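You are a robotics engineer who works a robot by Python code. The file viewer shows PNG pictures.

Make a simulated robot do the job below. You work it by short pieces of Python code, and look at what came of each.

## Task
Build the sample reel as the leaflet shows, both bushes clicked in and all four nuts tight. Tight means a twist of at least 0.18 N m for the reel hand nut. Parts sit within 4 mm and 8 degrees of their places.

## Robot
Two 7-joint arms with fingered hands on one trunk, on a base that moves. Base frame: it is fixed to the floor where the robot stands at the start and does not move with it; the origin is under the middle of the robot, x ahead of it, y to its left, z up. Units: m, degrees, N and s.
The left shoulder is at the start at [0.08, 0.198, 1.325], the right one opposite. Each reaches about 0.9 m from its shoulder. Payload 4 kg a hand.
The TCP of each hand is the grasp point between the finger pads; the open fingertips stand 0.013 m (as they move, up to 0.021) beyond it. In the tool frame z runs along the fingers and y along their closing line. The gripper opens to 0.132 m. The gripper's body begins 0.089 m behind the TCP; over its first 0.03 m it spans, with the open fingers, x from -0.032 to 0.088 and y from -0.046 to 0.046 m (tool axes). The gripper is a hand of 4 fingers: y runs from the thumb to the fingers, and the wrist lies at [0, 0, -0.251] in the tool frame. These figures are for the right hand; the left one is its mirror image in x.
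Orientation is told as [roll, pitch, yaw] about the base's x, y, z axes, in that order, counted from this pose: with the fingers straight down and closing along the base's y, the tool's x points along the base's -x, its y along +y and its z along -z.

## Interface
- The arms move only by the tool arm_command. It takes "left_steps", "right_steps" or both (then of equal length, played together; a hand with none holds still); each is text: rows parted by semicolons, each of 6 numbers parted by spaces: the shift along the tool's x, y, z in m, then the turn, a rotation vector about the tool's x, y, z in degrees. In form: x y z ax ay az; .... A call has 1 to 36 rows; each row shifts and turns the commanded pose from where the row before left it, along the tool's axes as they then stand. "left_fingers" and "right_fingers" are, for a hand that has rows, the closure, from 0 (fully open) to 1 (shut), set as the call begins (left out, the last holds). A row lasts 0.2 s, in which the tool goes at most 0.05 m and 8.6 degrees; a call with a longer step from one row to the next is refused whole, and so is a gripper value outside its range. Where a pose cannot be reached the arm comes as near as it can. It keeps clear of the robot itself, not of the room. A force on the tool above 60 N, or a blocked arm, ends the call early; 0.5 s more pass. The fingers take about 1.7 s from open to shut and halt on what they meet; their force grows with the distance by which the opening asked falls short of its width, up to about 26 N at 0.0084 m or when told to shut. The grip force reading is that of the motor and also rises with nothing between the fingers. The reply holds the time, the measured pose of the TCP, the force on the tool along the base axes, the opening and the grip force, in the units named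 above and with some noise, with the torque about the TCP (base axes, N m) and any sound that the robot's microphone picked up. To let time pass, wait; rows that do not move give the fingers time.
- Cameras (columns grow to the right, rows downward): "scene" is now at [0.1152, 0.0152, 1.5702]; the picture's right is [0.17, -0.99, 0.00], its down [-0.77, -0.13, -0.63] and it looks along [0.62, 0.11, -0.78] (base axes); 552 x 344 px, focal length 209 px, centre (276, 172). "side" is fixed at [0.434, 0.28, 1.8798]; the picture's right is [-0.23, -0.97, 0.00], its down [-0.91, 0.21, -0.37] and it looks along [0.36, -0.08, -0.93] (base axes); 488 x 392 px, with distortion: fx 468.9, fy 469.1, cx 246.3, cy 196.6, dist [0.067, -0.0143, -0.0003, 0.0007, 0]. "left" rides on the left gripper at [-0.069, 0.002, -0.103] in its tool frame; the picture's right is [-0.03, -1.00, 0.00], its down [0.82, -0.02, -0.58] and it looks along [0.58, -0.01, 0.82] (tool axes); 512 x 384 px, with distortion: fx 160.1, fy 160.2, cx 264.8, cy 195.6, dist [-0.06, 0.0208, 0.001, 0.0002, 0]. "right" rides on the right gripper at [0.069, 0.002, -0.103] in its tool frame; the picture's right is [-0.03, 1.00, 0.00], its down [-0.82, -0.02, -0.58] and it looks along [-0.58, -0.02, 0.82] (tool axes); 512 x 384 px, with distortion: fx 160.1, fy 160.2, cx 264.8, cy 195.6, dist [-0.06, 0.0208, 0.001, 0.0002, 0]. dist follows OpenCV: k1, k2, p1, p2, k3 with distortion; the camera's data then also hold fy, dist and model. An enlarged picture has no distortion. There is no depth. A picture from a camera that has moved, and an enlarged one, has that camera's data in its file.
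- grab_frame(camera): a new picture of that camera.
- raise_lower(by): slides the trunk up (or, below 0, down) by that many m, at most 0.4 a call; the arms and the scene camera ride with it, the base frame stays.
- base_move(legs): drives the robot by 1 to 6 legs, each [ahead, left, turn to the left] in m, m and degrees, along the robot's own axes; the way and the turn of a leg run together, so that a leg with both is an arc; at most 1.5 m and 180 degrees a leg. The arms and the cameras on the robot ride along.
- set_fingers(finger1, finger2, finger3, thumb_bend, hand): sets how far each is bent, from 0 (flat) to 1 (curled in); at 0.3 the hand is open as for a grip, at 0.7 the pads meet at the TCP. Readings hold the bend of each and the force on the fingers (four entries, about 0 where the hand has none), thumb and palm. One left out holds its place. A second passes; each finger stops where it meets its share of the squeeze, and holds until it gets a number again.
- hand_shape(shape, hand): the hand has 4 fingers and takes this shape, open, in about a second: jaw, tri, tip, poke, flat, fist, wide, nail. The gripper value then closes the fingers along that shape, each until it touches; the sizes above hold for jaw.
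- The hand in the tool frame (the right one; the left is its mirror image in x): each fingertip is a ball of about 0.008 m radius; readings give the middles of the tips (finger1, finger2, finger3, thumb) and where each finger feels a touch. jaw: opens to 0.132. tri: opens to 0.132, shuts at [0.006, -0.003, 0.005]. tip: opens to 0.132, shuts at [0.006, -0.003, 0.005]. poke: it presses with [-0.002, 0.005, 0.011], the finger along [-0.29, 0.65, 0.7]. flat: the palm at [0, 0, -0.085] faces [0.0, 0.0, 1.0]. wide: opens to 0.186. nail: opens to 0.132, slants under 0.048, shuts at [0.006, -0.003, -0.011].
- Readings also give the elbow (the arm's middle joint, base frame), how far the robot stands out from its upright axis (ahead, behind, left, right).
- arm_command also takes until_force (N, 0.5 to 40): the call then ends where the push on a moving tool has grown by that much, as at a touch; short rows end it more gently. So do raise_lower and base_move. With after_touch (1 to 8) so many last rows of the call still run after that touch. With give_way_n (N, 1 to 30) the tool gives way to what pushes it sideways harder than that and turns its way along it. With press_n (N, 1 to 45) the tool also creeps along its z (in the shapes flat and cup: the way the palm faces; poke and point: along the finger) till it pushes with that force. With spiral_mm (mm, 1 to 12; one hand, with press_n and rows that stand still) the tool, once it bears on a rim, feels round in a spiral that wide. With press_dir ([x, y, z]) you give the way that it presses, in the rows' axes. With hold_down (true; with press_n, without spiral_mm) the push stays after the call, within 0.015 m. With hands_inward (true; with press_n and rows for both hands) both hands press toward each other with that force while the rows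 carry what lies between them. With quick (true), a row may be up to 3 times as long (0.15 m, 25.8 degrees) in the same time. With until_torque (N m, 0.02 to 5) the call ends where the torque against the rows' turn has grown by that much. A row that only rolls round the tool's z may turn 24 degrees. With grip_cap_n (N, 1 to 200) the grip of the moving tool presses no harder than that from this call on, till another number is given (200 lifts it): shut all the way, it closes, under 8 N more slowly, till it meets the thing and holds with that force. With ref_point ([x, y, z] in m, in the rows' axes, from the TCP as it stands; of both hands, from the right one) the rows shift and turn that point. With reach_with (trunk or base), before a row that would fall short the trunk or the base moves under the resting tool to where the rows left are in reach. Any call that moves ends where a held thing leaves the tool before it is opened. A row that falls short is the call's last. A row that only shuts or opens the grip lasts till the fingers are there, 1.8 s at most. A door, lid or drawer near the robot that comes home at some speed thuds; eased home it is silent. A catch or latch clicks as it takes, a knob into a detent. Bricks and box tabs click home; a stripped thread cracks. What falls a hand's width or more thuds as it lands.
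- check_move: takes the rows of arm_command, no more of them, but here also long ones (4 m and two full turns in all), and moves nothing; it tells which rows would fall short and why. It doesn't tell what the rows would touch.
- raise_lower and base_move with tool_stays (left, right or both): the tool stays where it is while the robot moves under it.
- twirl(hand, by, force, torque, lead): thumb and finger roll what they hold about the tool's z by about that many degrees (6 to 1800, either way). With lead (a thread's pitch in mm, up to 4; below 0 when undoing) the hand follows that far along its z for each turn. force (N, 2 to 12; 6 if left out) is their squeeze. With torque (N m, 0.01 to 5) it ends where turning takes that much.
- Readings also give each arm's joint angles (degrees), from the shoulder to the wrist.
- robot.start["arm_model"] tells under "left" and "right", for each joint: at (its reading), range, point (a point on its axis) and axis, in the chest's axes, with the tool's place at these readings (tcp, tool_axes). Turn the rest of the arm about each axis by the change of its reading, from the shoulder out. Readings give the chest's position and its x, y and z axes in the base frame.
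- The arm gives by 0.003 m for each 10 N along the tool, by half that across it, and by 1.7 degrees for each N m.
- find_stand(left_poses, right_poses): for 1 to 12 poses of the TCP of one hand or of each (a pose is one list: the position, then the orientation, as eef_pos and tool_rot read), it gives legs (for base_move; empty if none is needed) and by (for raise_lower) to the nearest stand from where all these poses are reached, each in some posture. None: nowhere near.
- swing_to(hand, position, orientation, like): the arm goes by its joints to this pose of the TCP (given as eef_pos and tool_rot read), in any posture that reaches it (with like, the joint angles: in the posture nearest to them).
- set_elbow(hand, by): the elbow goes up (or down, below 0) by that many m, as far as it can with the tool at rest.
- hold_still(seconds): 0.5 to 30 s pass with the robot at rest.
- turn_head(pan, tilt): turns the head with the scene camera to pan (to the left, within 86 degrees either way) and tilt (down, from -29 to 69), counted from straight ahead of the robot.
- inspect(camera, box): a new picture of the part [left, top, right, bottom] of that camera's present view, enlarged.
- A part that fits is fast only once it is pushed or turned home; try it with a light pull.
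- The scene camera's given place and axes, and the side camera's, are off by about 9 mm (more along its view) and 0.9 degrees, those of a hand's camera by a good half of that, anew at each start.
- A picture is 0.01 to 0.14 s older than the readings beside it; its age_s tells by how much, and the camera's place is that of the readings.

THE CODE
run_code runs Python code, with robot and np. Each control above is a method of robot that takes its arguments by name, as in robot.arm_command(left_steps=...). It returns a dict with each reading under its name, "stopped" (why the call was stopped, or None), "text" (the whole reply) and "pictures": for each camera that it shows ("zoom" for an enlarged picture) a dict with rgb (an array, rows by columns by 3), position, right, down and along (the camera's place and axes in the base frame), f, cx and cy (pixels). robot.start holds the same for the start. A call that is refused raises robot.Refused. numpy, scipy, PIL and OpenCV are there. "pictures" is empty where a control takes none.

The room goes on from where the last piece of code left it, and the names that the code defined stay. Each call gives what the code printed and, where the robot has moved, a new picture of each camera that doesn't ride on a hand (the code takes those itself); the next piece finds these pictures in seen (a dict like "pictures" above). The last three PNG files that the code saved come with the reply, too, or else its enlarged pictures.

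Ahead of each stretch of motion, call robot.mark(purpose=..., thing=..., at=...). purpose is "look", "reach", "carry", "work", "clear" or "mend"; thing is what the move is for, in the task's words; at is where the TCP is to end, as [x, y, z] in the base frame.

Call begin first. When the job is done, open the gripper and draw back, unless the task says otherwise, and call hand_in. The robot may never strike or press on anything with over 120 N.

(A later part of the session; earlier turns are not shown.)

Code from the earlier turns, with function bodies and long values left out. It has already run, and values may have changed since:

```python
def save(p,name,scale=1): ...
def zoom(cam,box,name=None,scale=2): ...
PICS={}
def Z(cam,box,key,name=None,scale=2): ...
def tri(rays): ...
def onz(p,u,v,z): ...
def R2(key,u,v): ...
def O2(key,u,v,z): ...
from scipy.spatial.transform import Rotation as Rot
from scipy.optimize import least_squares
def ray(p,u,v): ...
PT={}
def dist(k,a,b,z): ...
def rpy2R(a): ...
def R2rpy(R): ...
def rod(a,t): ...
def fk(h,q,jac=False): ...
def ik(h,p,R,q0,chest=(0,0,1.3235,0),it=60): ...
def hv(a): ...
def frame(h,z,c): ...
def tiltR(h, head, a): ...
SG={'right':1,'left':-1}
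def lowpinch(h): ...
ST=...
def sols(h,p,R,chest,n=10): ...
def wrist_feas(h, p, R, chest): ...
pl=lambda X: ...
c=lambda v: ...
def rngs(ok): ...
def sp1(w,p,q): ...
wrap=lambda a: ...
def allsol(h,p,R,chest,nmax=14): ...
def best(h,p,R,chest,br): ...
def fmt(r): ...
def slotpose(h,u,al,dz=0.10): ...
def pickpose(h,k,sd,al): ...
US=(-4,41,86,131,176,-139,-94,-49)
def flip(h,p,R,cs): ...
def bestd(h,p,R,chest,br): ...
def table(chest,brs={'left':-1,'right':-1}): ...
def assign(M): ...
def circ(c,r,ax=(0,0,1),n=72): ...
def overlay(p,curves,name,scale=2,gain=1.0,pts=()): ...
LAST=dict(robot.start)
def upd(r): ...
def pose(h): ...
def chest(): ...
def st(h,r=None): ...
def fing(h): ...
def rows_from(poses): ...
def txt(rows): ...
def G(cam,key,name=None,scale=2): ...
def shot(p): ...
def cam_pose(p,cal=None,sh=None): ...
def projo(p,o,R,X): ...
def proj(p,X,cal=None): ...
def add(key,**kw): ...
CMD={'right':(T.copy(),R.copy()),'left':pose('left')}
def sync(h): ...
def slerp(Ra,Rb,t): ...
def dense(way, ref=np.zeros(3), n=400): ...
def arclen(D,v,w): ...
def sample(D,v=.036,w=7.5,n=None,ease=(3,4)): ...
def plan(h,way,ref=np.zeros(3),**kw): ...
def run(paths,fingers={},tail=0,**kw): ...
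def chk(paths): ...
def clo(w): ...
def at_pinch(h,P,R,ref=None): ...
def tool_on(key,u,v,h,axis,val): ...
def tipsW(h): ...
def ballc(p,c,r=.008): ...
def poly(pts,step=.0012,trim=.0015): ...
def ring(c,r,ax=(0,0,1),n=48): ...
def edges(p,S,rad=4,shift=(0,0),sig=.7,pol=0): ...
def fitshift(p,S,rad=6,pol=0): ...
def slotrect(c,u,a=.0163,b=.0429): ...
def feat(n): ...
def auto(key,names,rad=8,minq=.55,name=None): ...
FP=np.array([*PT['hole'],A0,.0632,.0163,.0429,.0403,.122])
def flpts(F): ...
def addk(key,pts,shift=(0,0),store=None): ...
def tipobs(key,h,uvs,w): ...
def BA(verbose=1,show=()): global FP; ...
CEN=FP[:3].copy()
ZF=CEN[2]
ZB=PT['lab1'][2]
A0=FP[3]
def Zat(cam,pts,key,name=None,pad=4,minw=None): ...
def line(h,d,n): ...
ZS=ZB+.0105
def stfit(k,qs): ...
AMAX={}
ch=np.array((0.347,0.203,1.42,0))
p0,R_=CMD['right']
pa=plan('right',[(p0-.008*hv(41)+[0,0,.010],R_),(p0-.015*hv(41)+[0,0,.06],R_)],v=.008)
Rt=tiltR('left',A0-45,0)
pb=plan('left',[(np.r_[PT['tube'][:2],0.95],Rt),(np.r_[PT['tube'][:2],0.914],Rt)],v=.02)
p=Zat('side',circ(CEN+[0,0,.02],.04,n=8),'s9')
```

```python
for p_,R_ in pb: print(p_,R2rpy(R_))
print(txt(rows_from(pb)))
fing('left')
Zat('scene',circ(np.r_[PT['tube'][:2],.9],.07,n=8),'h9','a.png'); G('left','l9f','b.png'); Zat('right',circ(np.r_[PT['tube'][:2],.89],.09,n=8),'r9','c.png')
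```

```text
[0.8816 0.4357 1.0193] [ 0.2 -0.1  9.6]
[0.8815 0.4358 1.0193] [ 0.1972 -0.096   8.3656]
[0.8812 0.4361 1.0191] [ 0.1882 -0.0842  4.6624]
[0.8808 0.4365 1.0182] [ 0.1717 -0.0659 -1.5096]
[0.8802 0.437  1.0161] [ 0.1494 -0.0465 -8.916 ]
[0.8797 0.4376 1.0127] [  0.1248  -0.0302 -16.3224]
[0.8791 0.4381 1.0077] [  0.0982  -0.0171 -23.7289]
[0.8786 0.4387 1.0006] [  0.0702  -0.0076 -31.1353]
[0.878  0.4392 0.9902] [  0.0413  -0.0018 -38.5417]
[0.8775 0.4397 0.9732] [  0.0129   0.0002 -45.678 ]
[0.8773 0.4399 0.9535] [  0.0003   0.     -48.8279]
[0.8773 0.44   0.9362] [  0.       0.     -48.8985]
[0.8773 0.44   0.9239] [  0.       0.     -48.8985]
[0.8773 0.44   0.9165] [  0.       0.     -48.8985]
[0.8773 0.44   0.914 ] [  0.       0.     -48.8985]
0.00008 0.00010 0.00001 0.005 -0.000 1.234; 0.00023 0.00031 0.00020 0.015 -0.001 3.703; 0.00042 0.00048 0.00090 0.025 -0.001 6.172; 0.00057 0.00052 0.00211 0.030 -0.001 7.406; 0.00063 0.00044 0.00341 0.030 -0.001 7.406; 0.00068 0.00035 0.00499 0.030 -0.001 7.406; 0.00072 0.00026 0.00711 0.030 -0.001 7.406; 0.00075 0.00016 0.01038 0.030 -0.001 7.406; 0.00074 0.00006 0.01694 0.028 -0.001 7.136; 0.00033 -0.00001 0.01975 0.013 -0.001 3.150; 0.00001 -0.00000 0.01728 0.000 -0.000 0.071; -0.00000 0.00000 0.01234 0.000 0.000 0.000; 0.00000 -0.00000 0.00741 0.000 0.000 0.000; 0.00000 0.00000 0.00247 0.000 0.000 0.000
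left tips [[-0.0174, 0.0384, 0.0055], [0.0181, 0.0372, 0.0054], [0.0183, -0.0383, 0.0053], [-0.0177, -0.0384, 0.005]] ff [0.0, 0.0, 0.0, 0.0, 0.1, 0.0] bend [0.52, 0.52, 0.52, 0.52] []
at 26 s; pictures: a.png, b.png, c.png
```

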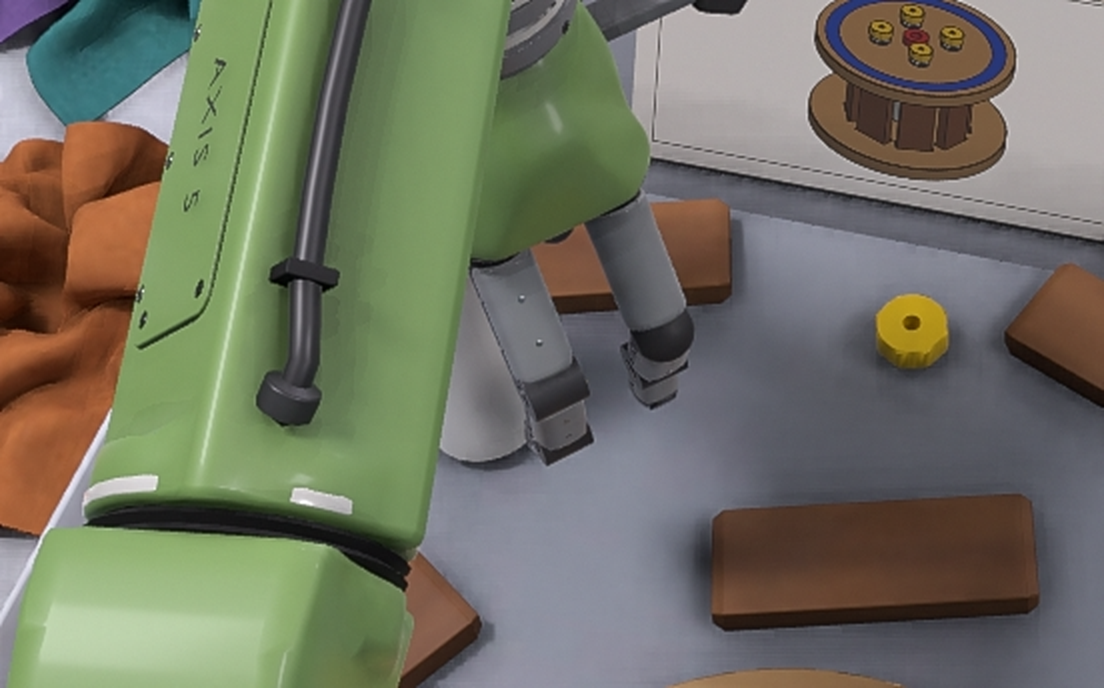

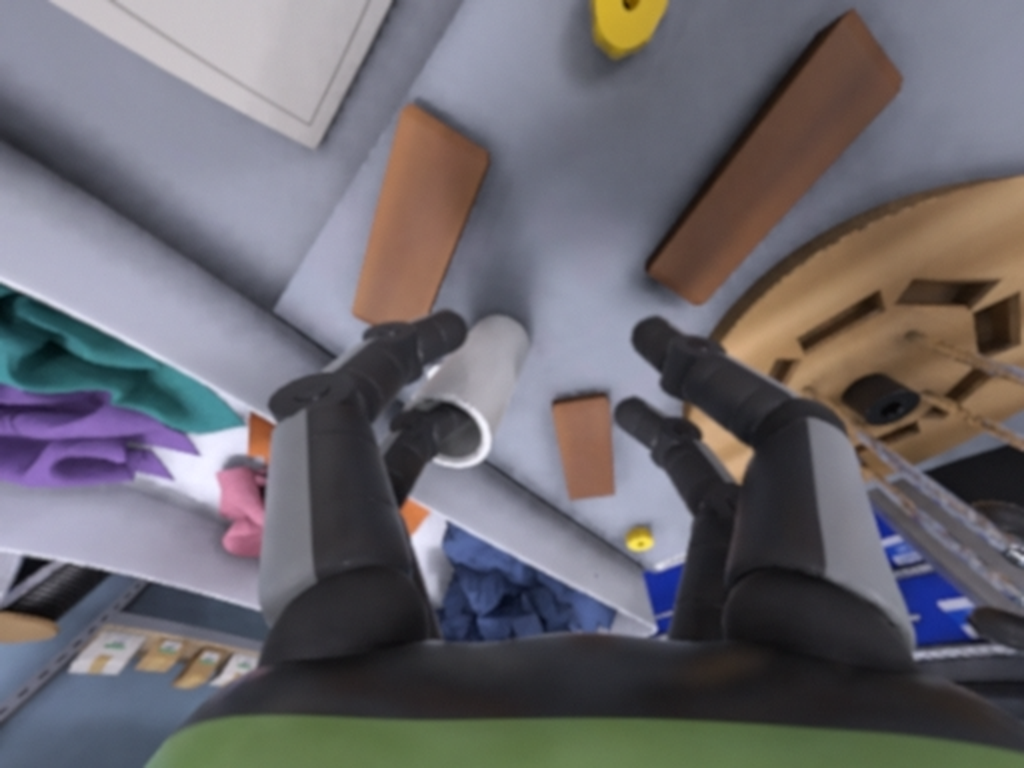

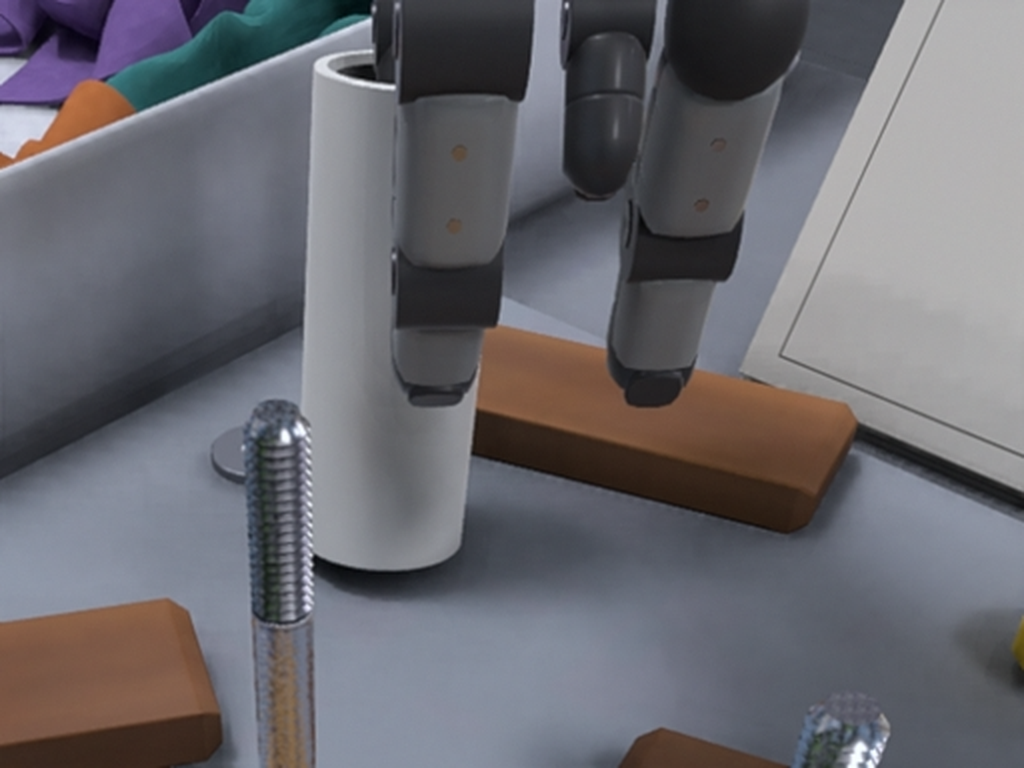

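```python
tt,e=tri([R2('l9',238,567),R2('r9',396,70)]); tb,e2=tri([R2('l9',408,290),R2('r9',383,540)])
print(tt,e,tb,e2,np.linalg.norm(tt-tb)); print(tipsW('left')); print(LAST['text'])
def cyl(a,b,r): 
    ax=np.array(b)-a; return [circ(a,r,ax),circ(b,r,ax)]
overlay(PICS['l9'],cyl(tb,tt,.019),'a.png');overlay(PICS['r9'],cyl(tb,tt,.019),'b.png');overlay(PICS['h9'],cyl(tb,tt,.019)+[circ(np.r_[PT['tube'][:2],ZB],.019)],'c.png')
```

```text
[0.8919 0.4813 0.9221] [np.float64(0.001713797458764328), np.float64(0.0017137974587643147)] [0.8791 0.474  0.8362] [np.float64(0.0011439824107594297), np.float64(0.0011439824107595973)] 0.08715194873715239
[array([0.9178, 0.4515, 0.9074]), array([0.8935, 0.4775, 0.9075]), array([0.8365, 0.428 , 0.908 ]), array([0.8601, 0.4008, 0.9083])]
clock: 25.6
left_eef_pos: [0.8774, 0.4394, 0.9131]
left_tool_rot: [-0.3, 0.0, -48.9]
left_contact_force: [-0.5, 0.5, 0.7]
left_moment: [0.01, 0.0, 0.0]
left_grip_width: 0.0604
left_gripper_force: 0.0
left_shape: jaw
left_bend: [0.52, 0.52, 0.52, 0.52]
left_finger forces: [0.0, 0.0, 0.0, 0.0, 0.1, 0.0]
left_fingertips: [[-0.0174, 0.0384, 0.0055], [0.0181, 0.0372, 0.0054], [0.0183, -0.0383, 0.0053], [-0.0177, -0.0384, 0.005]]
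left_joint angles: [5.4, -6.9, 73.3, 39.4, 50.0, -134.2, 85.7]
left_elbow: [0.576, 0.4127, 1.1177]
right_eef_pos: [0.67, 0.3173, 0.9414]
right_tool_rot: [0.7, 70.4, -138.4]
right_contact_force: [0.3, -1.5, 0.5]
right_moment: [0.03, 0.0, -0.02]
right_grip_width: 0.1072
right_gripper_force: 0.0
right_shape: fingers
right_bend: [0.38, 0.59, 0.59, 0.41]
right_finger forces: [0.0, 0.1, 0.1, 0.0, 0.0, 0.0]
right_fingertips: [[0.0177, 0.0613, 0.0048], [-0.0184, 0.0261, 0.0055], [-0.0178, -0.0265, 0.0048], [0.0178, -0.0619, 0.0052]]
right_joint angles: [-67.7, -50.6, 36.5, 108.2, -36.5, -40.9, 151.1]
right_elbow: [0.3725, -0.1229, 1.0411]
left joints allow a turn about the tool's z of: [280.0, -90.0]
right joints allow a turn about the tool's z of: [20.0, -330.0]
trunk travel left (down, up): [-0.732, 0.108]
robot x, y, heading: [0.3467, 0.2043, -0.3]
stands out: [0.603, 0.275, 0.307, 0.402]
chest position: [0.3471, 0.2022, 1.3187]
chest axes: [[1.0, -0.0037, -0.0013], [0.0037, 1.0, -0.0001], [0.0013, 0.0001, 1.0]]
head pan, tilt: [9.8, 51.0]
at 26 s; pictures: a.png, b.png, c.png
```

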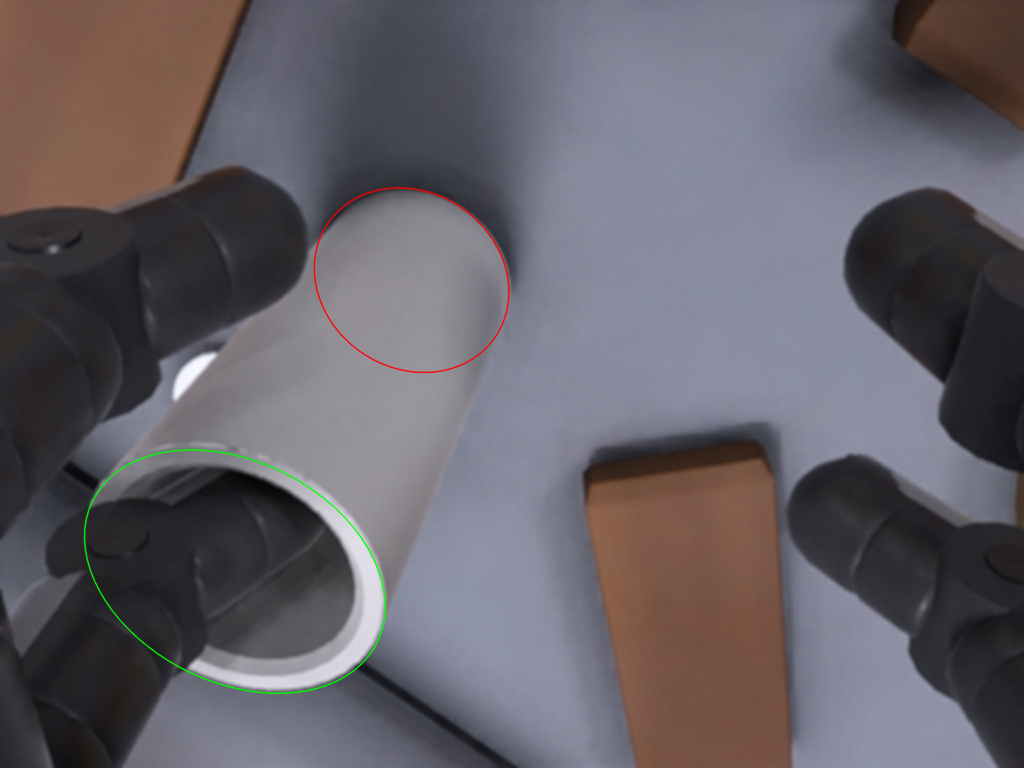

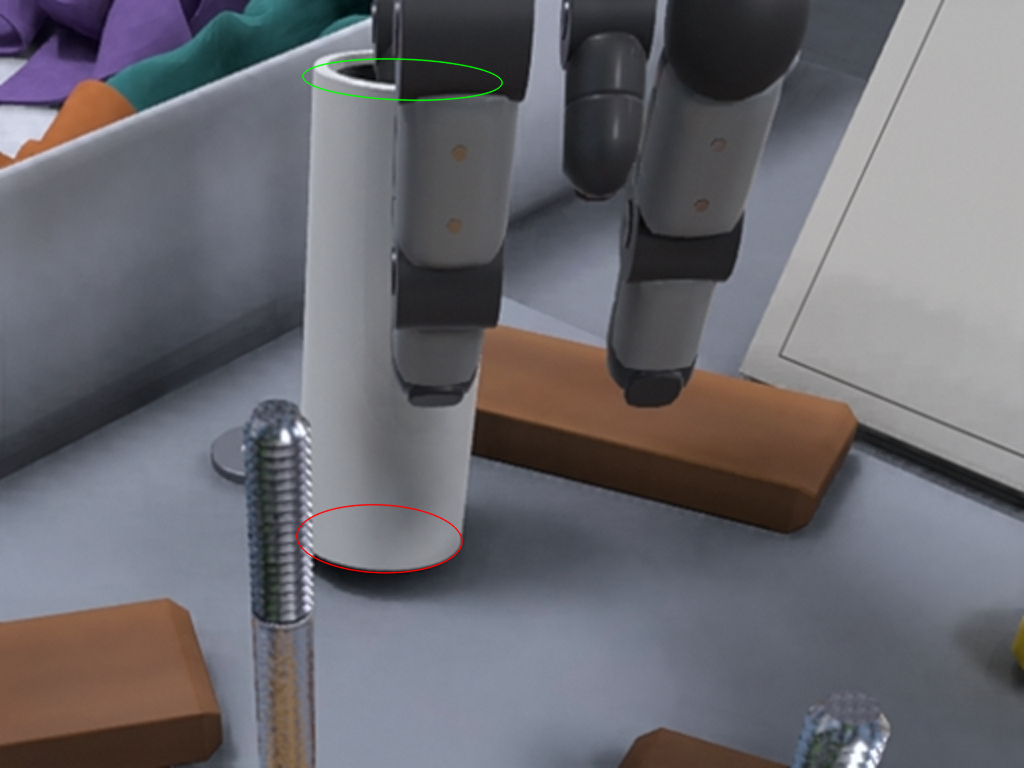

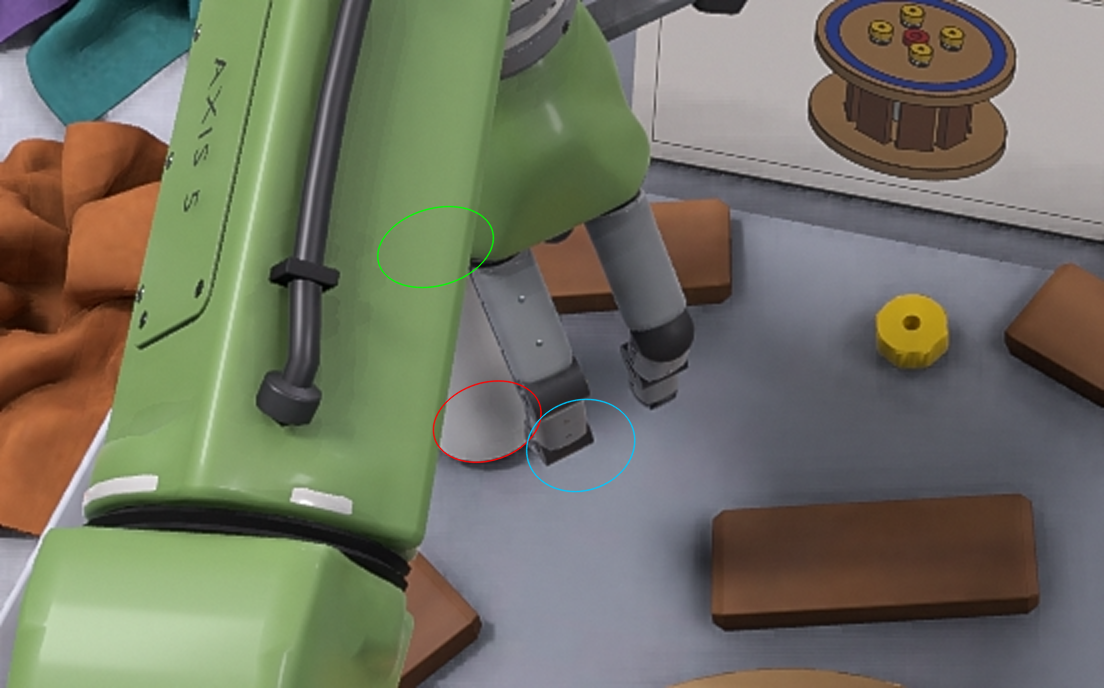

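```python
p0,R_=CMD['left']
pb=plan('left',[(p0+[-.008,-.003,.006],R_),(p0+[-.014,-.004,.016],R_),(p0+[-.014,-.004,.036],R_)],v=.0045)
robot.mark(purpose='mend',thing='tube',at=pb[-1][0].tolist())
r=run({'left':pb})
p=Z('left',[170,110,340,245],'l10','a.png'); Zat('right',circ(np.array([.879,.474,.88]),.07,n=8),'r10','b.png')
```

```text
left t 28.5 pos [0.8628, 0.4356, 0.9501] rot [-0.3, -0.1, -48.9] F [0.1, 0.4, -0.1] M [0.0, 0.0, 0.0] w 0.0604 gf 0.1 q [5.1, -11.4, 83.1, 37.6, 54.8, -140.9, 90.8] stopped: None
   err mm [-0.4597 -0.3517  0.1   ] deg [-0.2726  0.1603 -0.0017] rows 13
TEXT: ["left joints allow a turn about the tool's z of: [280.0, -90.0]"]
at 29 s; pictures: scene, side, a.png, b.png
```

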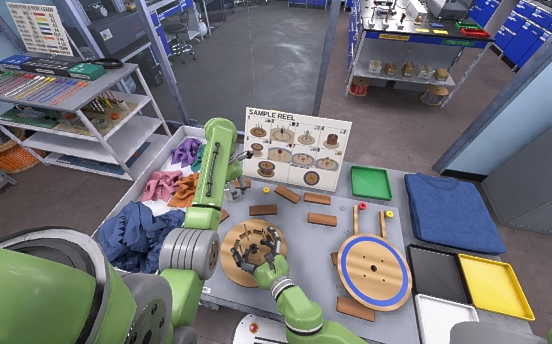

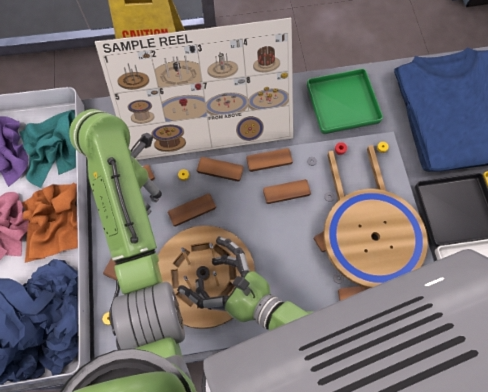

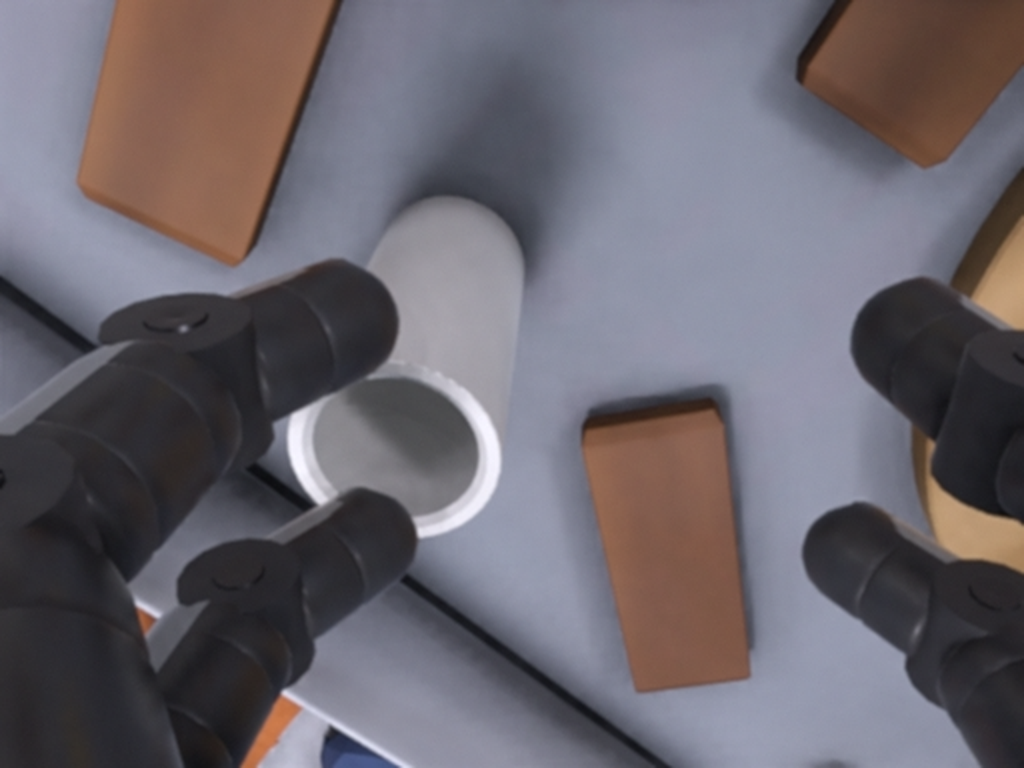

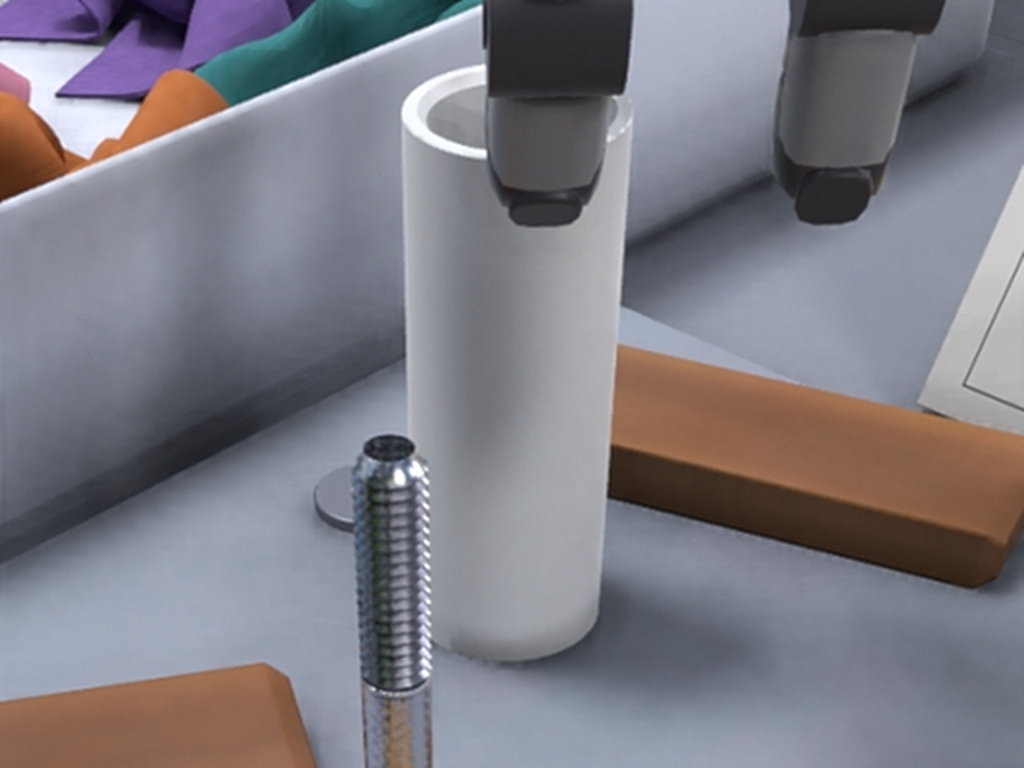

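```python
tt,e=tri([R2('l10',394,450),R2('r10',518,110)]); print(tt,e,O2('l10',394,450,.9208),O2('r10',518,110,.9208))
TB=O2('l10',394,450,.9208)
pb=plan('left',[(np.r_[TB[:2],0.944],Rt),(np.r_[TB[:2],0.914],Rt)],v=.012)
robot.mark(purpose='reach',thing='tube',at=pb[-1][0].tolist())
r=run({'left':pb})
p=Z('left',[190,130,340,245],'l11'); overlay(p,[circ(TB,.019)]+[ballc(p,t) for t in tipsW('left')],'a.png')
```

```text
[0.8793 0.4741 0.9211] [np.float64(5.726417012008509e-05), np.float64(5.7264170120122165e-05)] [0.8792 0.4742 0.9208] [0.88   0.4748 0.9208]
left t 30.8 pos [0.8776, 0.4742, 0.9143] rot [-0.2, 0.1, -49.0] F [0.6, -0.3, -0.3] M [0.0, 0.0, 0.02] w 0.0604 gf 0.1 q [9.6, -5.1, 72.5, 37.8, 49.4, -133.4, 80.9] stopped: None
   err mm [-1.5936 -0.0394  0.3   ] deg [-0.0559  0.2165 -0.1013] rows 10
TEXT: ["left joints allow a turn about the tool's z of: [270.0, -100.0]"]
at 31 s; pictures: scene, side, a.png
```

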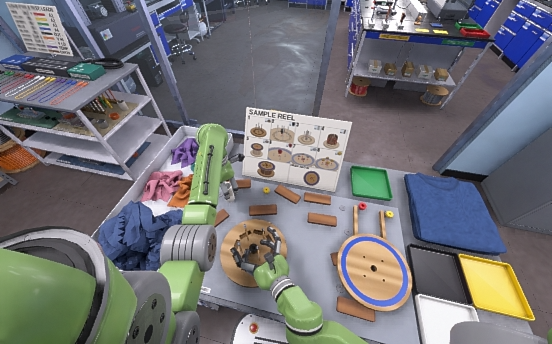

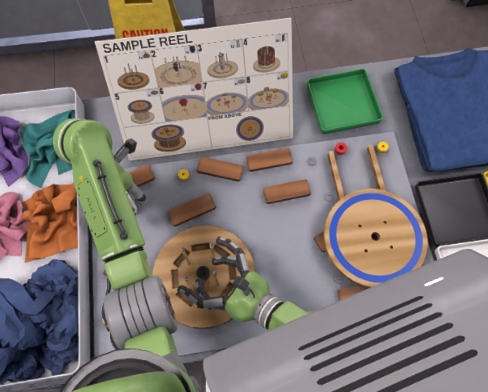

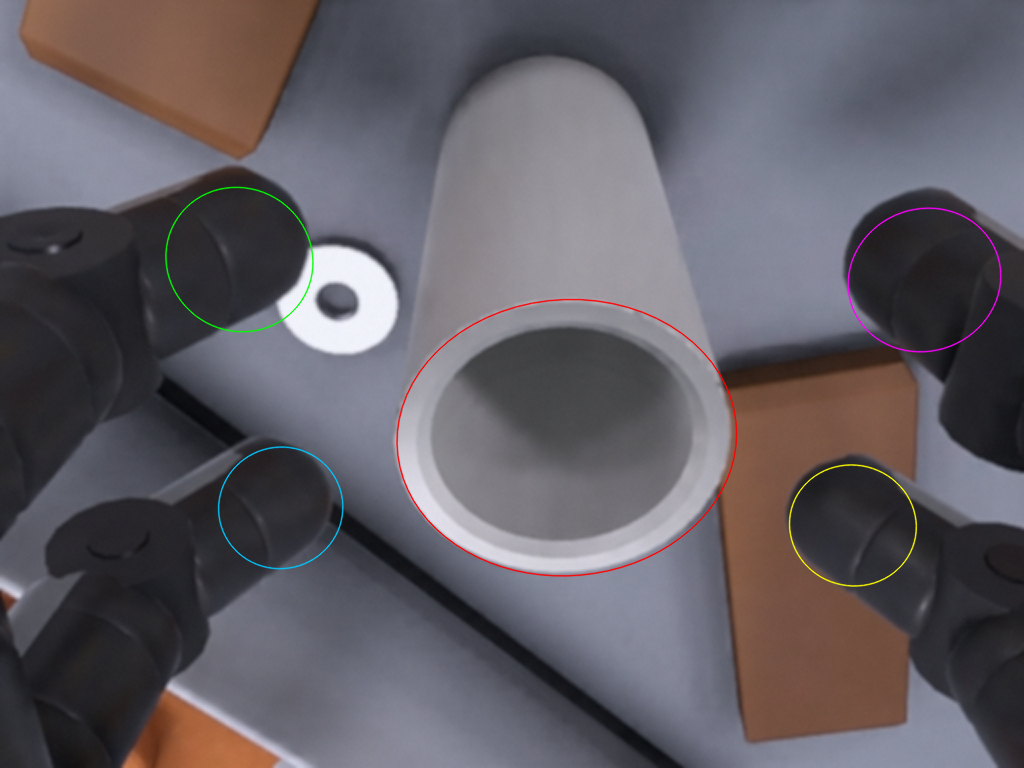

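```python
def camtool(p,T):
    R0_=np.array([p['right'],p['down'],p['along']]).T; return T[1].T@(p['position']-T[0])*1e3,np.degrees(Rot.from_matrix(T[1].T@R0_).as_rotvec())
print('vs cmd',camtool(PICS['l11'],CMD['left']),'vs reading',camtool(PICS['l11'],pose('left')))
print('l9',camtool(PICS['l9'],(np.array([0.8773,0.44,0.914]),Rt)),camtool(PICS['l9'],(np.array([0.8774, 0.4394, 0.9131]),rpy2R([-0.3, 0.0, -48.9]))))
print('l10',camtool(PICS['l10'],(np.array([0.8633,0.436,0.950]),Rt)),camtool(PICS['l10'],(np.array([0.8628, 0.4356, 0.9501]),rpy2R([-0.3, -0.1, -48.9]))))
print('start',camtool(PICS['l0'],(np.array([0.4325, 0.3064, 0.9871]),rpy2R([0,-0.1,0]))))
def still(h): return [CMD[h],CMD[h]]
robot.mark(purpose='reach',thing='tube',at=CMD['left'][0].tolist())
r=run({'left':still('left')},{'left':1.0},grip_cap_n=12); fing('left')
p=Z('left',[190,130,340,245],'l12','a.png')
print('l12',camtool(PICS['l12'],CMD['left']),camtool(PICS['l12'],pose('left')))
```

```text
vs cmd (array([ -70.5664,    1.8796, -103.    ]), array([-27.2962,  28.1916, -88.062 ])) vs reading (array([ -71.3994,    2.8742, -102.8354]), array([-27.3531,  27.9953, -88.2382]))
l9 (array([ -68.8875,    1.0799, -102.9   ]), array([-27.2039,  28.2705, -88.3073])) (array([ -68.3696,    0.8572, -103.8059]), array([-27.4348,  28.0458, -88.4017]))
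l10 (array([ -69.0927,    2.2279, -103.7   ]), array([-27.2165,  28.1564, -88.2245])) (array([ -69.3007,    2.3275, -103.4928]), array([-27.5266,  28.0093, -88.3017]))
start (array([ -69.379 ,    2.1   , -102.4791]), array([-27.3836,  28.1876, -88.2194]))
left t 33.1 pos [0.8786, 0.4733, 0.9146] rot [-0.3, 0.0, -49.0] F [-0.1, 0.4, 0.2] M [0.02, -0.01, -0.03] w 0.0175 gf 8.5 q [9.6, -5.1, 72.6, 37.8, 49.4, -133.4, 81.0] stopped: None
   err mm [-0.5936 -0.9394  0.6   ] deg [-0.197   0.2262 -0.1015] rows 1
TEXT: ["left joints allow a turn about the tool's z of: [270.0, -100.0]"]
left tips [[-0.0183, 0.0181, 0.0054], [0.0176, 0.0208, 0.0046], [0.0177, -0.0159, 0.0048], [-0.0177, -0.0143, 0.0049]] ff [1.6, 1.5, 1.7, 0.1, 1.3, 0.0] bend [0.64, 0.63, 0.66, 0.66] [('left_touch', [[-0.0139, 0.014, 0.005], [0.0138, 0.0141, 0.0053], [0.0138, -0.0113, 0.0053], [-0.0133, -0.0097, 0.0054]])]
l12 (array([ -70.8774,    1.4756, -103.4   ]), array([-27.2963,  28.1497, -88.0935])) (array([ -70.5552,    2.1271, -102.8125]), array([-27.5093,  27.9557, -88.2837]))
at 33 s; pictures: scene, side, a.png
```

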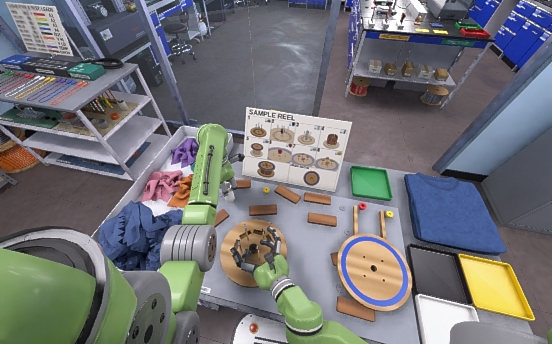

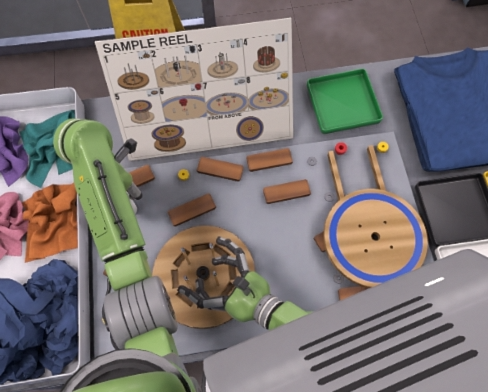

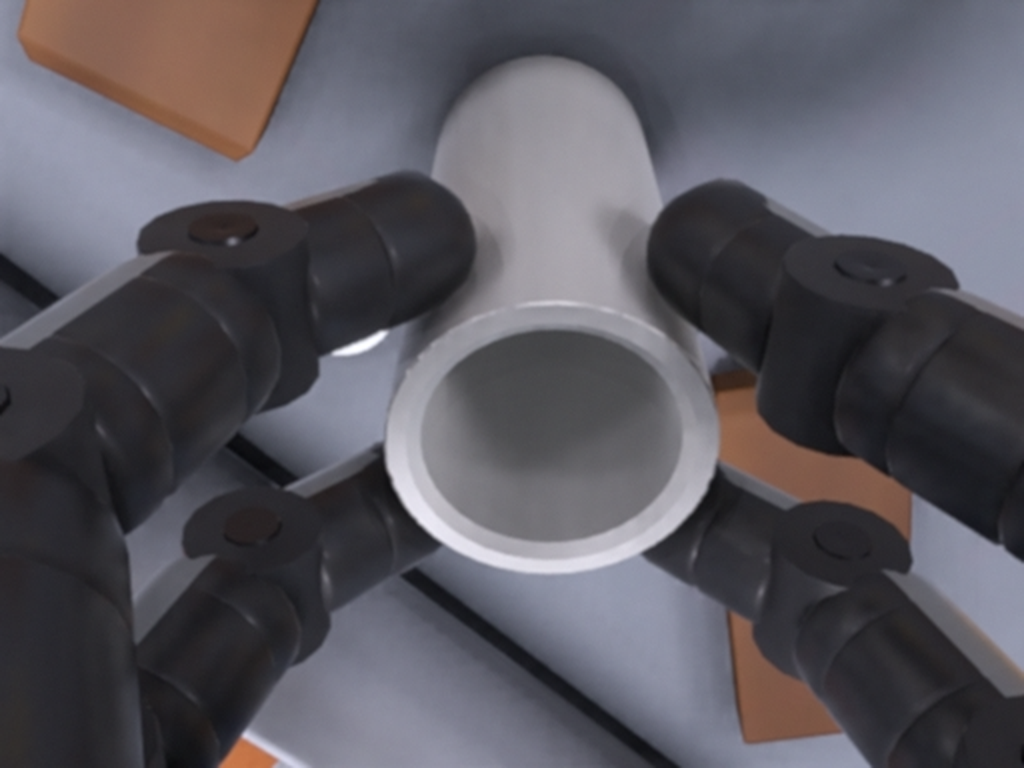

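```python
robot.mark(purpose='carry',thing='tube',at=(CMD['left'][0]+[0,0,.1]).tolist())
r=upd(robot.raise_lower(by=0.1)); st('left'); st('right'); fing('left'); print(chest(),LAST['trunk travel left (down, up)'])
for h in CMD:
    CMD[h]=(CMD[h][0]+[0,0,.1],CMD[h][1]); print(h,(pose(h)[0]-CMD[h][0])*1e3)
p=Z('left',[190,130,340,245],'l13','a.png')
```

```text
left t 36.8 pos [0.8789, 0.4746, 1.0151] rot [-0.3, 0.0, -49.0] F [1.0, 0.7, -1.7] M [-0.08, -0.02, 0.01] w 0.0176 gf 8.3 q [9.7, -4.2, 69.7, 41.6, 51.6, -136.5, 83.1] stopped: None
right t 36.8 pos [0.6704, 0.3183, 1.0417] rot [0.4, 70.4, -138.7] F [0.1, -0.1, 0.2] M [0.01, 0.02, 0.03] w 0.1072 gf 0.0 q [-67.9, -52.2, 39.3, 106.9, -36.7, -40.9, 151.5] stopped: None
left tips [[-0.0184, 0.0167, 0.0044], [0.0176, 0.0181, 0.004], [0.0183, -0.0133, 0.004], [-0.0185, -0.0119, 0.0041]] ff [6.7, 6.6, 6.0, 0.1, 6.3, 0.0] bend [0.65, 0.64, 0.67, 0.66] [('left_touch', [[-0.0141, 0.0132, 0.0039], [0.0149, 0.014, 0.0044], [0.0144, -0.0098, 0.004], [-0.0149, -0.0093, 0.0047]])]
[ 0.3472  0.202   1.4156 -0.3   ] [-0.832, 0.008]
right [-0.3941  1.9774  0.6599]
left [-0.2936  0.3606  1.1   ]
at 37 s; pictures: scene, side, a.png
```

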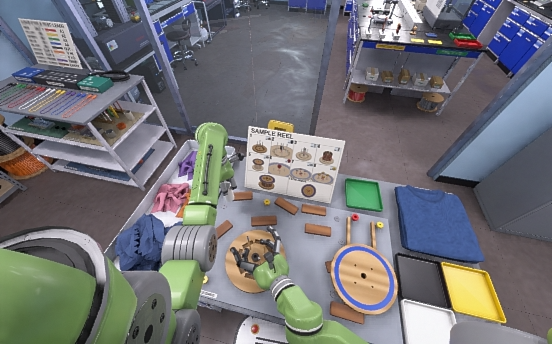

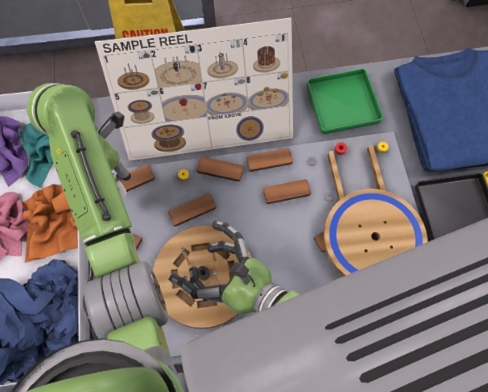

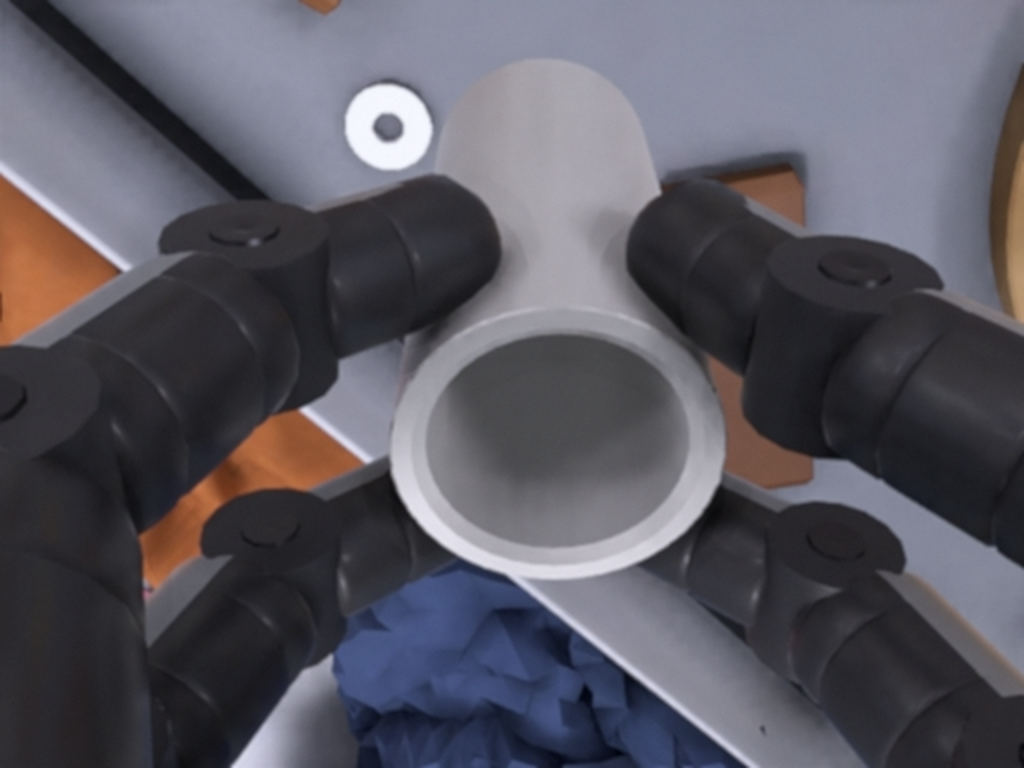

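```python
NOMS={'left':[],'right':[]}
def note_nom(p,T):
    R0_=np.array([p['right'],p['down'],p['along']]).T; NOMS[p['cam']].append(np.r_[T[1].T@(p['position']-T[0]),Rot.from_matrix(T[1].T@R0_).as_rotvec()])
for k,T in (('l0',([0.4325,0.3064,0.9871],[0,-.1,0])),('l4',([0.5346,0.2352,1.0193],[0.2,0,9.9])),('l5',([0.8816,0.4357,1.0193],[0.2,-0.1,9.6])),('l9',([0.8774,0.4394,0.9131],[-0.3,0,-48.9])),('l10',([0.8628,0.4356,0.9501],[-0.3,-0.1,-48.9])),('l11',([0.8776,0.4742,0.9143],[-0.2,0.1,-49])),('l12',([0.8786,0.4733,0.9146],[-0.3,0,-49])),('l13',([0.8789,0.4746,1.0151],[-0.3,0,-49])),
   ('r_fl',([0.3899,-0.008,0.986],[0,.1,.1])),('r1',([0.506,-0.134,0.971],[0,70.2,-165])),('r2',([0.5308,-0.1249,0.877],[0,70.2,-164.9])),('r3_bk',([0.5307,-0.125,0.8771],[-.1,70.2,-165])),('r4_bk',([0.3149,0.0989,1.0388],[-.2,69.9,-138.8])),('r5',([0.6616,0.3002,1.0383],[0,69.8,-139.1])),('r6',([0.6819,0.3277,0.9015],[.1,69.8,-139])),('r7',([0.6808,0.3291,0.8808],[.6,70.5,-138.5])),('r9',([0.67,0.3173,0.9414],[.7,70.4,-138.4]))):
    note_nom(PICS[k],(np.array(T[0]),rpy2R(T[1])))
NOM={}
for h in NOMS:
    A=np.array(NOMS[h]); print(h,A.mean(0)[:3]*1e3,A.std(0)[:3]*1e3,np.degrees(A.mean(0)[3:]),np.degrees(A.std(0)[3:]))
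    NOM[h]=(np.array([.069*SG[h],.002,-.103]),Rot.from_rotvec(A.mean(0)[3:]).as_matrix())
def atpose(p,T=None):
    T=T or (np.zeros(3),np.eye(3)); q={k:v for k,v in p.items() if k!='_R0'}; o,R=NOM[p['cam']]
    q['position']=T[0]+T[1]@o; R=T[1]@R; q['right'],q['down'],q['along']=R.T; return q
def handpts(h,T,w=.05,q=None):
    L=[]
    for sx in (1,-1):
        for sy in (1,-1):
            t=w/2+.008; a=np.array([sx*.018,sy*t,.005]); b=np.array([sx*.018,sy*(t+max(0,.074-t)*.3),-.014]); c_=np.array([sx*.018,sy*(.052+max(0,t-.03)*.15),-.046]); d=np.array([sx*.018,sy*.033,-.09])
            L+=[(*a,.009),(*b,.011),(*(b+c_)/2,.01),(*c_,.012),(*(c_*2+d)/3,.012),(*(c_+2*d)/3,.013),(*d,.015)]
    L+=[(0,.015,-.122,.037),(0,-.015,-.122,.037),(0,0,-.17,.042),(0,0,-.21,.05),(0,0,-.255,.068),(.069*SG[h],0,-.108,.021),(.045*SG[h],0,-.125,.015)]
    L=np.array(L); P=T[0]+L[:,:3]@T[1].T; r=L[:,3]
    if q is not None:
        ch=chest(); J=fk(h,q,True)[3]+ch[:3]; F=[J[3]+(J[5]-J[3])*t for t in (0,.25,.5,.75)]
        P=np.vstack([P,F]); r=np.r_[r,[.07,.055,.05,.055]]
    return P,r
PLACED=[]; FLAT={}; UP={'on':False,'fl':True}
def segd(P,a,b):
    t=np.clip((P-a)@(b-a)/((b-a)@(b-a)),0,1); return np.linalg.norm(P-a-t[:,None]*(b-a),axis=1)
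def boxd(P,c,R,hs): 
    d=np.abs((P-c)@R)-hs; return np.linalg.norm(np.maximum(d,0),axis=1)+np.minimum(d.max(1),0)
def cyld(P,c,r,z0,z1):
    d=np.stack([np.linalg.norm(P[:,:2]-c[:2],axis=1)-r,np.abs(P[:,2]-(z0+z1)/2)-(z1-z0)/2],1); return np.linalg.norm(np.maximum(d,0),axis=1)+np.minimum(d.max(1),0)
def Rz(a): return rod([0,0,1],np.radians(a))
LN=np.cross(np.array([1.166,.447,1.08])-[1.021,.458,.82],np.array([.99,.037,.823])-[1.021,.458,.82]); LN/=-np.linalg.norm(LN)*np.sign(LN[0])
def obst(P):
    D={'board':P[:,2]-ZB+np.maximum(0,.47-P[:,0])*3,'rods':np.min([segd(P,PT[n+'b'],PT[n+'t']) for n in 'ABCD'],0)-.003,'base':cyld(P,CEN,.114,ZB,ZF),
       'leaf':np.maximum((P-[1.021,.458,.82])@LN,np.maximum(P[:,2]-1.09,np.maximum(P[:,1]-.46,.03-P[:,1]))),
       'bin':boxd(P,np.array([.89,.772,.86]),Rz(-4),np.array([.34,.2,.036])),'cloth':cyld(P,np.array([.69,.78]),.13,.85,.97)}
    if UP['fl']: D['flange']=cyld(P,PT['fc'],.116,ZB,.868)
    if UP['on']: D['top']=cyld(P,CEN,.115,.937,.954)
    if PLACED: D['staves']=np.min([boxd(P,CEN+FP[4]*hv(u)+[0,0,.047],Rz(u),np.array([.0053,.0198,.055])) for u in PLACED],0)
    return D
def clear(paths,w={},extra={}):
    n=max(len(p) for p in paths.values()); out={}; HP={}
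    for h in ('left','right'):
        path=paths.get(h,[CMD[h]]); q=np.array(LAST[h+'_joint angles'],float); HP[h]=[]; qs=[]
        for i in range(n):
            T=path[min(i,len(path)-1)]
            so=[s for s in allsol(h,*T,chest()) if s[5]<0]
            if so: q=min(so,key=lambda s:np.abs(s-q)[1:4].sum()*.3-min(164-abs(s[4]),164-abs(s[5]),172-abs(s[6]),15)*3)
            qs.append(q); P,r=handpts(h,T,w.get(h,.05),q)
            if h in extra: P=np.vstack([P,T[0]+extra[h][:,:3]@T[1].T]); r=np.r_[r,extra[h][:,3]]
            HP[h].append((P,r))
            if h in paths:
                for k,d in obst(P).items():
                    m=(d-r).min()
                    if m<out.get((h[0],k),(9,))[0]: out[h[0],k]=(m,i,int((d-r).argmin()))
        if h in paths: qs=np.array(qs); print(h,'wrist range',np.round(qs[:,4:].min(0)),np.round(qs[:,4:].max(0)),'end',np.round(qs[-1]))
    dd=[(np.linalg.norm(a[0][:,None]-b[0][None],axis=2)-a[1][:,None]-b[1][None]).min() for a,b in zip(HP['left'],HP['right'])]
    out['hands']=(min(dd),int(np.argmin(dd)),0)
    print('clear mm',{k:(round(v[0]*1e3),v[1],v[2]) for k,v in out.items() if v[0]<.05},'rows',n-1)
def delay(path,k): return [path[0]]*k+list(path)
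tp=atpose(PICS['l13'])
def fitcirc(p,c,r,ax=(0,0,1),rad=4,arc=None,free=(0,1)):
    c=np.array(c,float)
    for it in range(4):
        S=ring(c,r,ax,72)
        if arc is not None: S=S[arc(S[:,0]-c)]
        e,n,ok,gm=edges(p,S,rad if it==0 else 2.5); B=np.eye(3)[list(free)]
        s=least_squares(lambda x:((proj(p,S[:,0]+x@B)-e)*n).sum(1)[ok],np.zeros(len(free)),loss='cauchy',f_scale=.5,x_scale=1e-3); c=c+s.x@B
    return c,int((np.abs(s.fun)<.7).sum())
o,d=ray(tp,558/2,443/2); top=o+d*(-.0065-o[2])/d[2]; top,n1=fitcirc(tp,top,.019)
o,d=ray(tp,547/2,160/2); bot=o+d*(.0823-o[2])/d[2]; bot,n2=fitcirc(tp,bot,.019,arc=lambda v:v[:,0]<.004,rad=6)
print(top*1e3,n1,bot*1e3,n2); overlay(tp,[circ(top,.019),circ(bot,.019)],'a.png')
```

```text
left [ -69.8043    1.9519 -102.962 ] [0.8471 0.6552 0.577 ] [-27.4334  28.0496 -88.2969] [0.0771 0.0749 0.0733]
right [  70.3283    1.5676 -103.1149] [0.7373 0.8755 0.8823] [-27.3824 -28.0109  88.3161] [0.1283 0.0794 0.0848]
[-0.0443  1.0987 -6.5   ] 21 [ 1.8296  1.6343 82.3   ] 25
at 37 s; pictures: a.png
```

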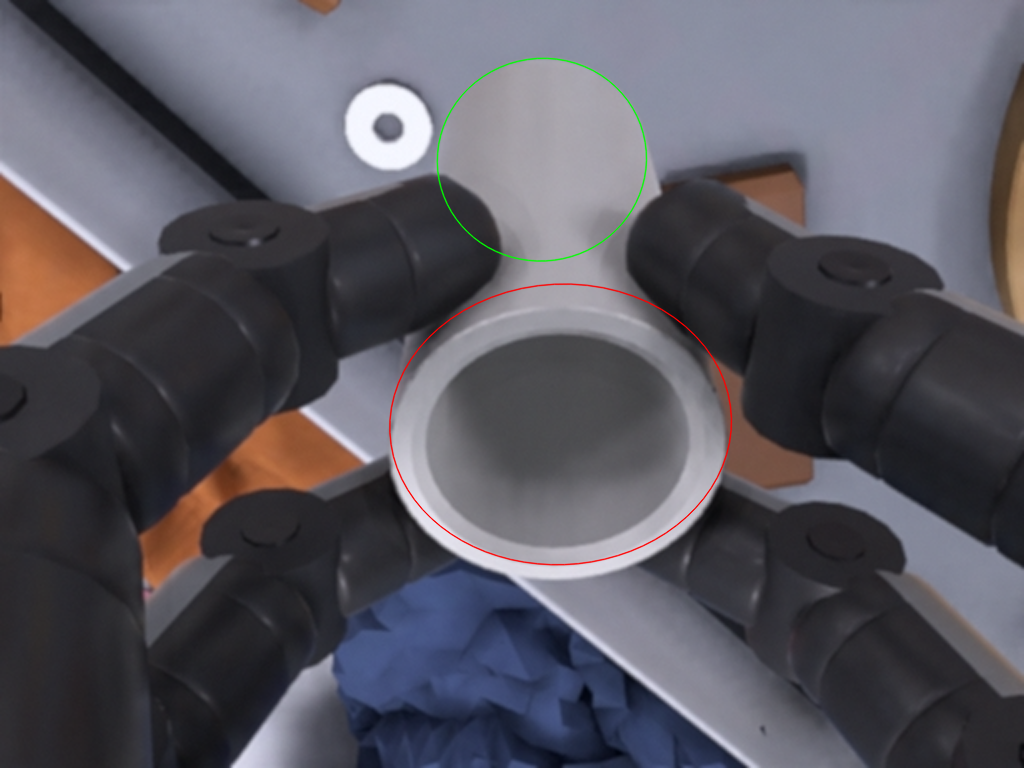

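```python
for h in NOM: NOM[h]=(np.array([.0695*SG[h],.0018,-.103]),NOM[h][1])
TUB=np.array([.001,.0016,.082])
def stpinch(k,sd,d=.013,z=None):
    return np.r_[ST[k][0],ZB+.0105 if z is None else z]-(.055-d)*hv(sd)
sd3=ST[3][1]+180; R3=tiltR('right',sd3,55); P3=stpinch(3,sd3)
p0,R_=CMD['right']
pa=plan('right',[(p0+[.08,-.085,0],slerp(R_,R3,.4)),at_pinch('right',P3+[-.005,-.01,.10],R3),at_pinch('right',P3+[0,0,.045],R3)],v=.03)
Rt=tiltR('left',A0-45,0)
pb=plan('left',[(CMD['left'][0]+[-.05,-.03,.04],Rt),at_pinch('left',np.r_[CEN[:2]+[.04,.03],.985],Rt,TUB),at_pinch('left',np.r_[CEN[:2],.98],Rt,TUB)],v=.028)
pb=delay(pb,4)
tube_sph=np.array([[0,0,z,.019] for z in (.01,.03,.05,.065)])
clear({'left':pb,'right':pa},{'left':.02,'right':.06},{'left':tube_sph}); chk({'left':pb,'right':pa})
```

```text
left wrist range [  53. -160.   84.] [  71. -138.  128.] end [ -15.  -58.   91.   84.   71. -160.  128.]
right wrist range [-34. -86.  28.] [ 75. -29. 149.] end [ -3.  -6.  43.  42.  75. -72.  28.]
clear mm {('l', 'rods'): (10, 14, 42), ('r', 'board'): (46, 16, 14), ('r', 'rods'): (40, 3, 21)} rows 17
check: every row is in reach
left fingertips at the last pose, as now bent (base frame): [[0.707, 0.323, 1.059], [0.684, 0.351, 1.059], [0.66, 0.33, 1.059], [0.685, 0.303, 1.059]]
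right fingertips at the last pose, as now bent (base frame): [[0.981, 0.197, 0.918], [0.941, 0.193, 0.889], [0.894, 0.216, 0.889], [0.87, 0.25, 0.918]]
at 37 s; pictures: scene, side
```

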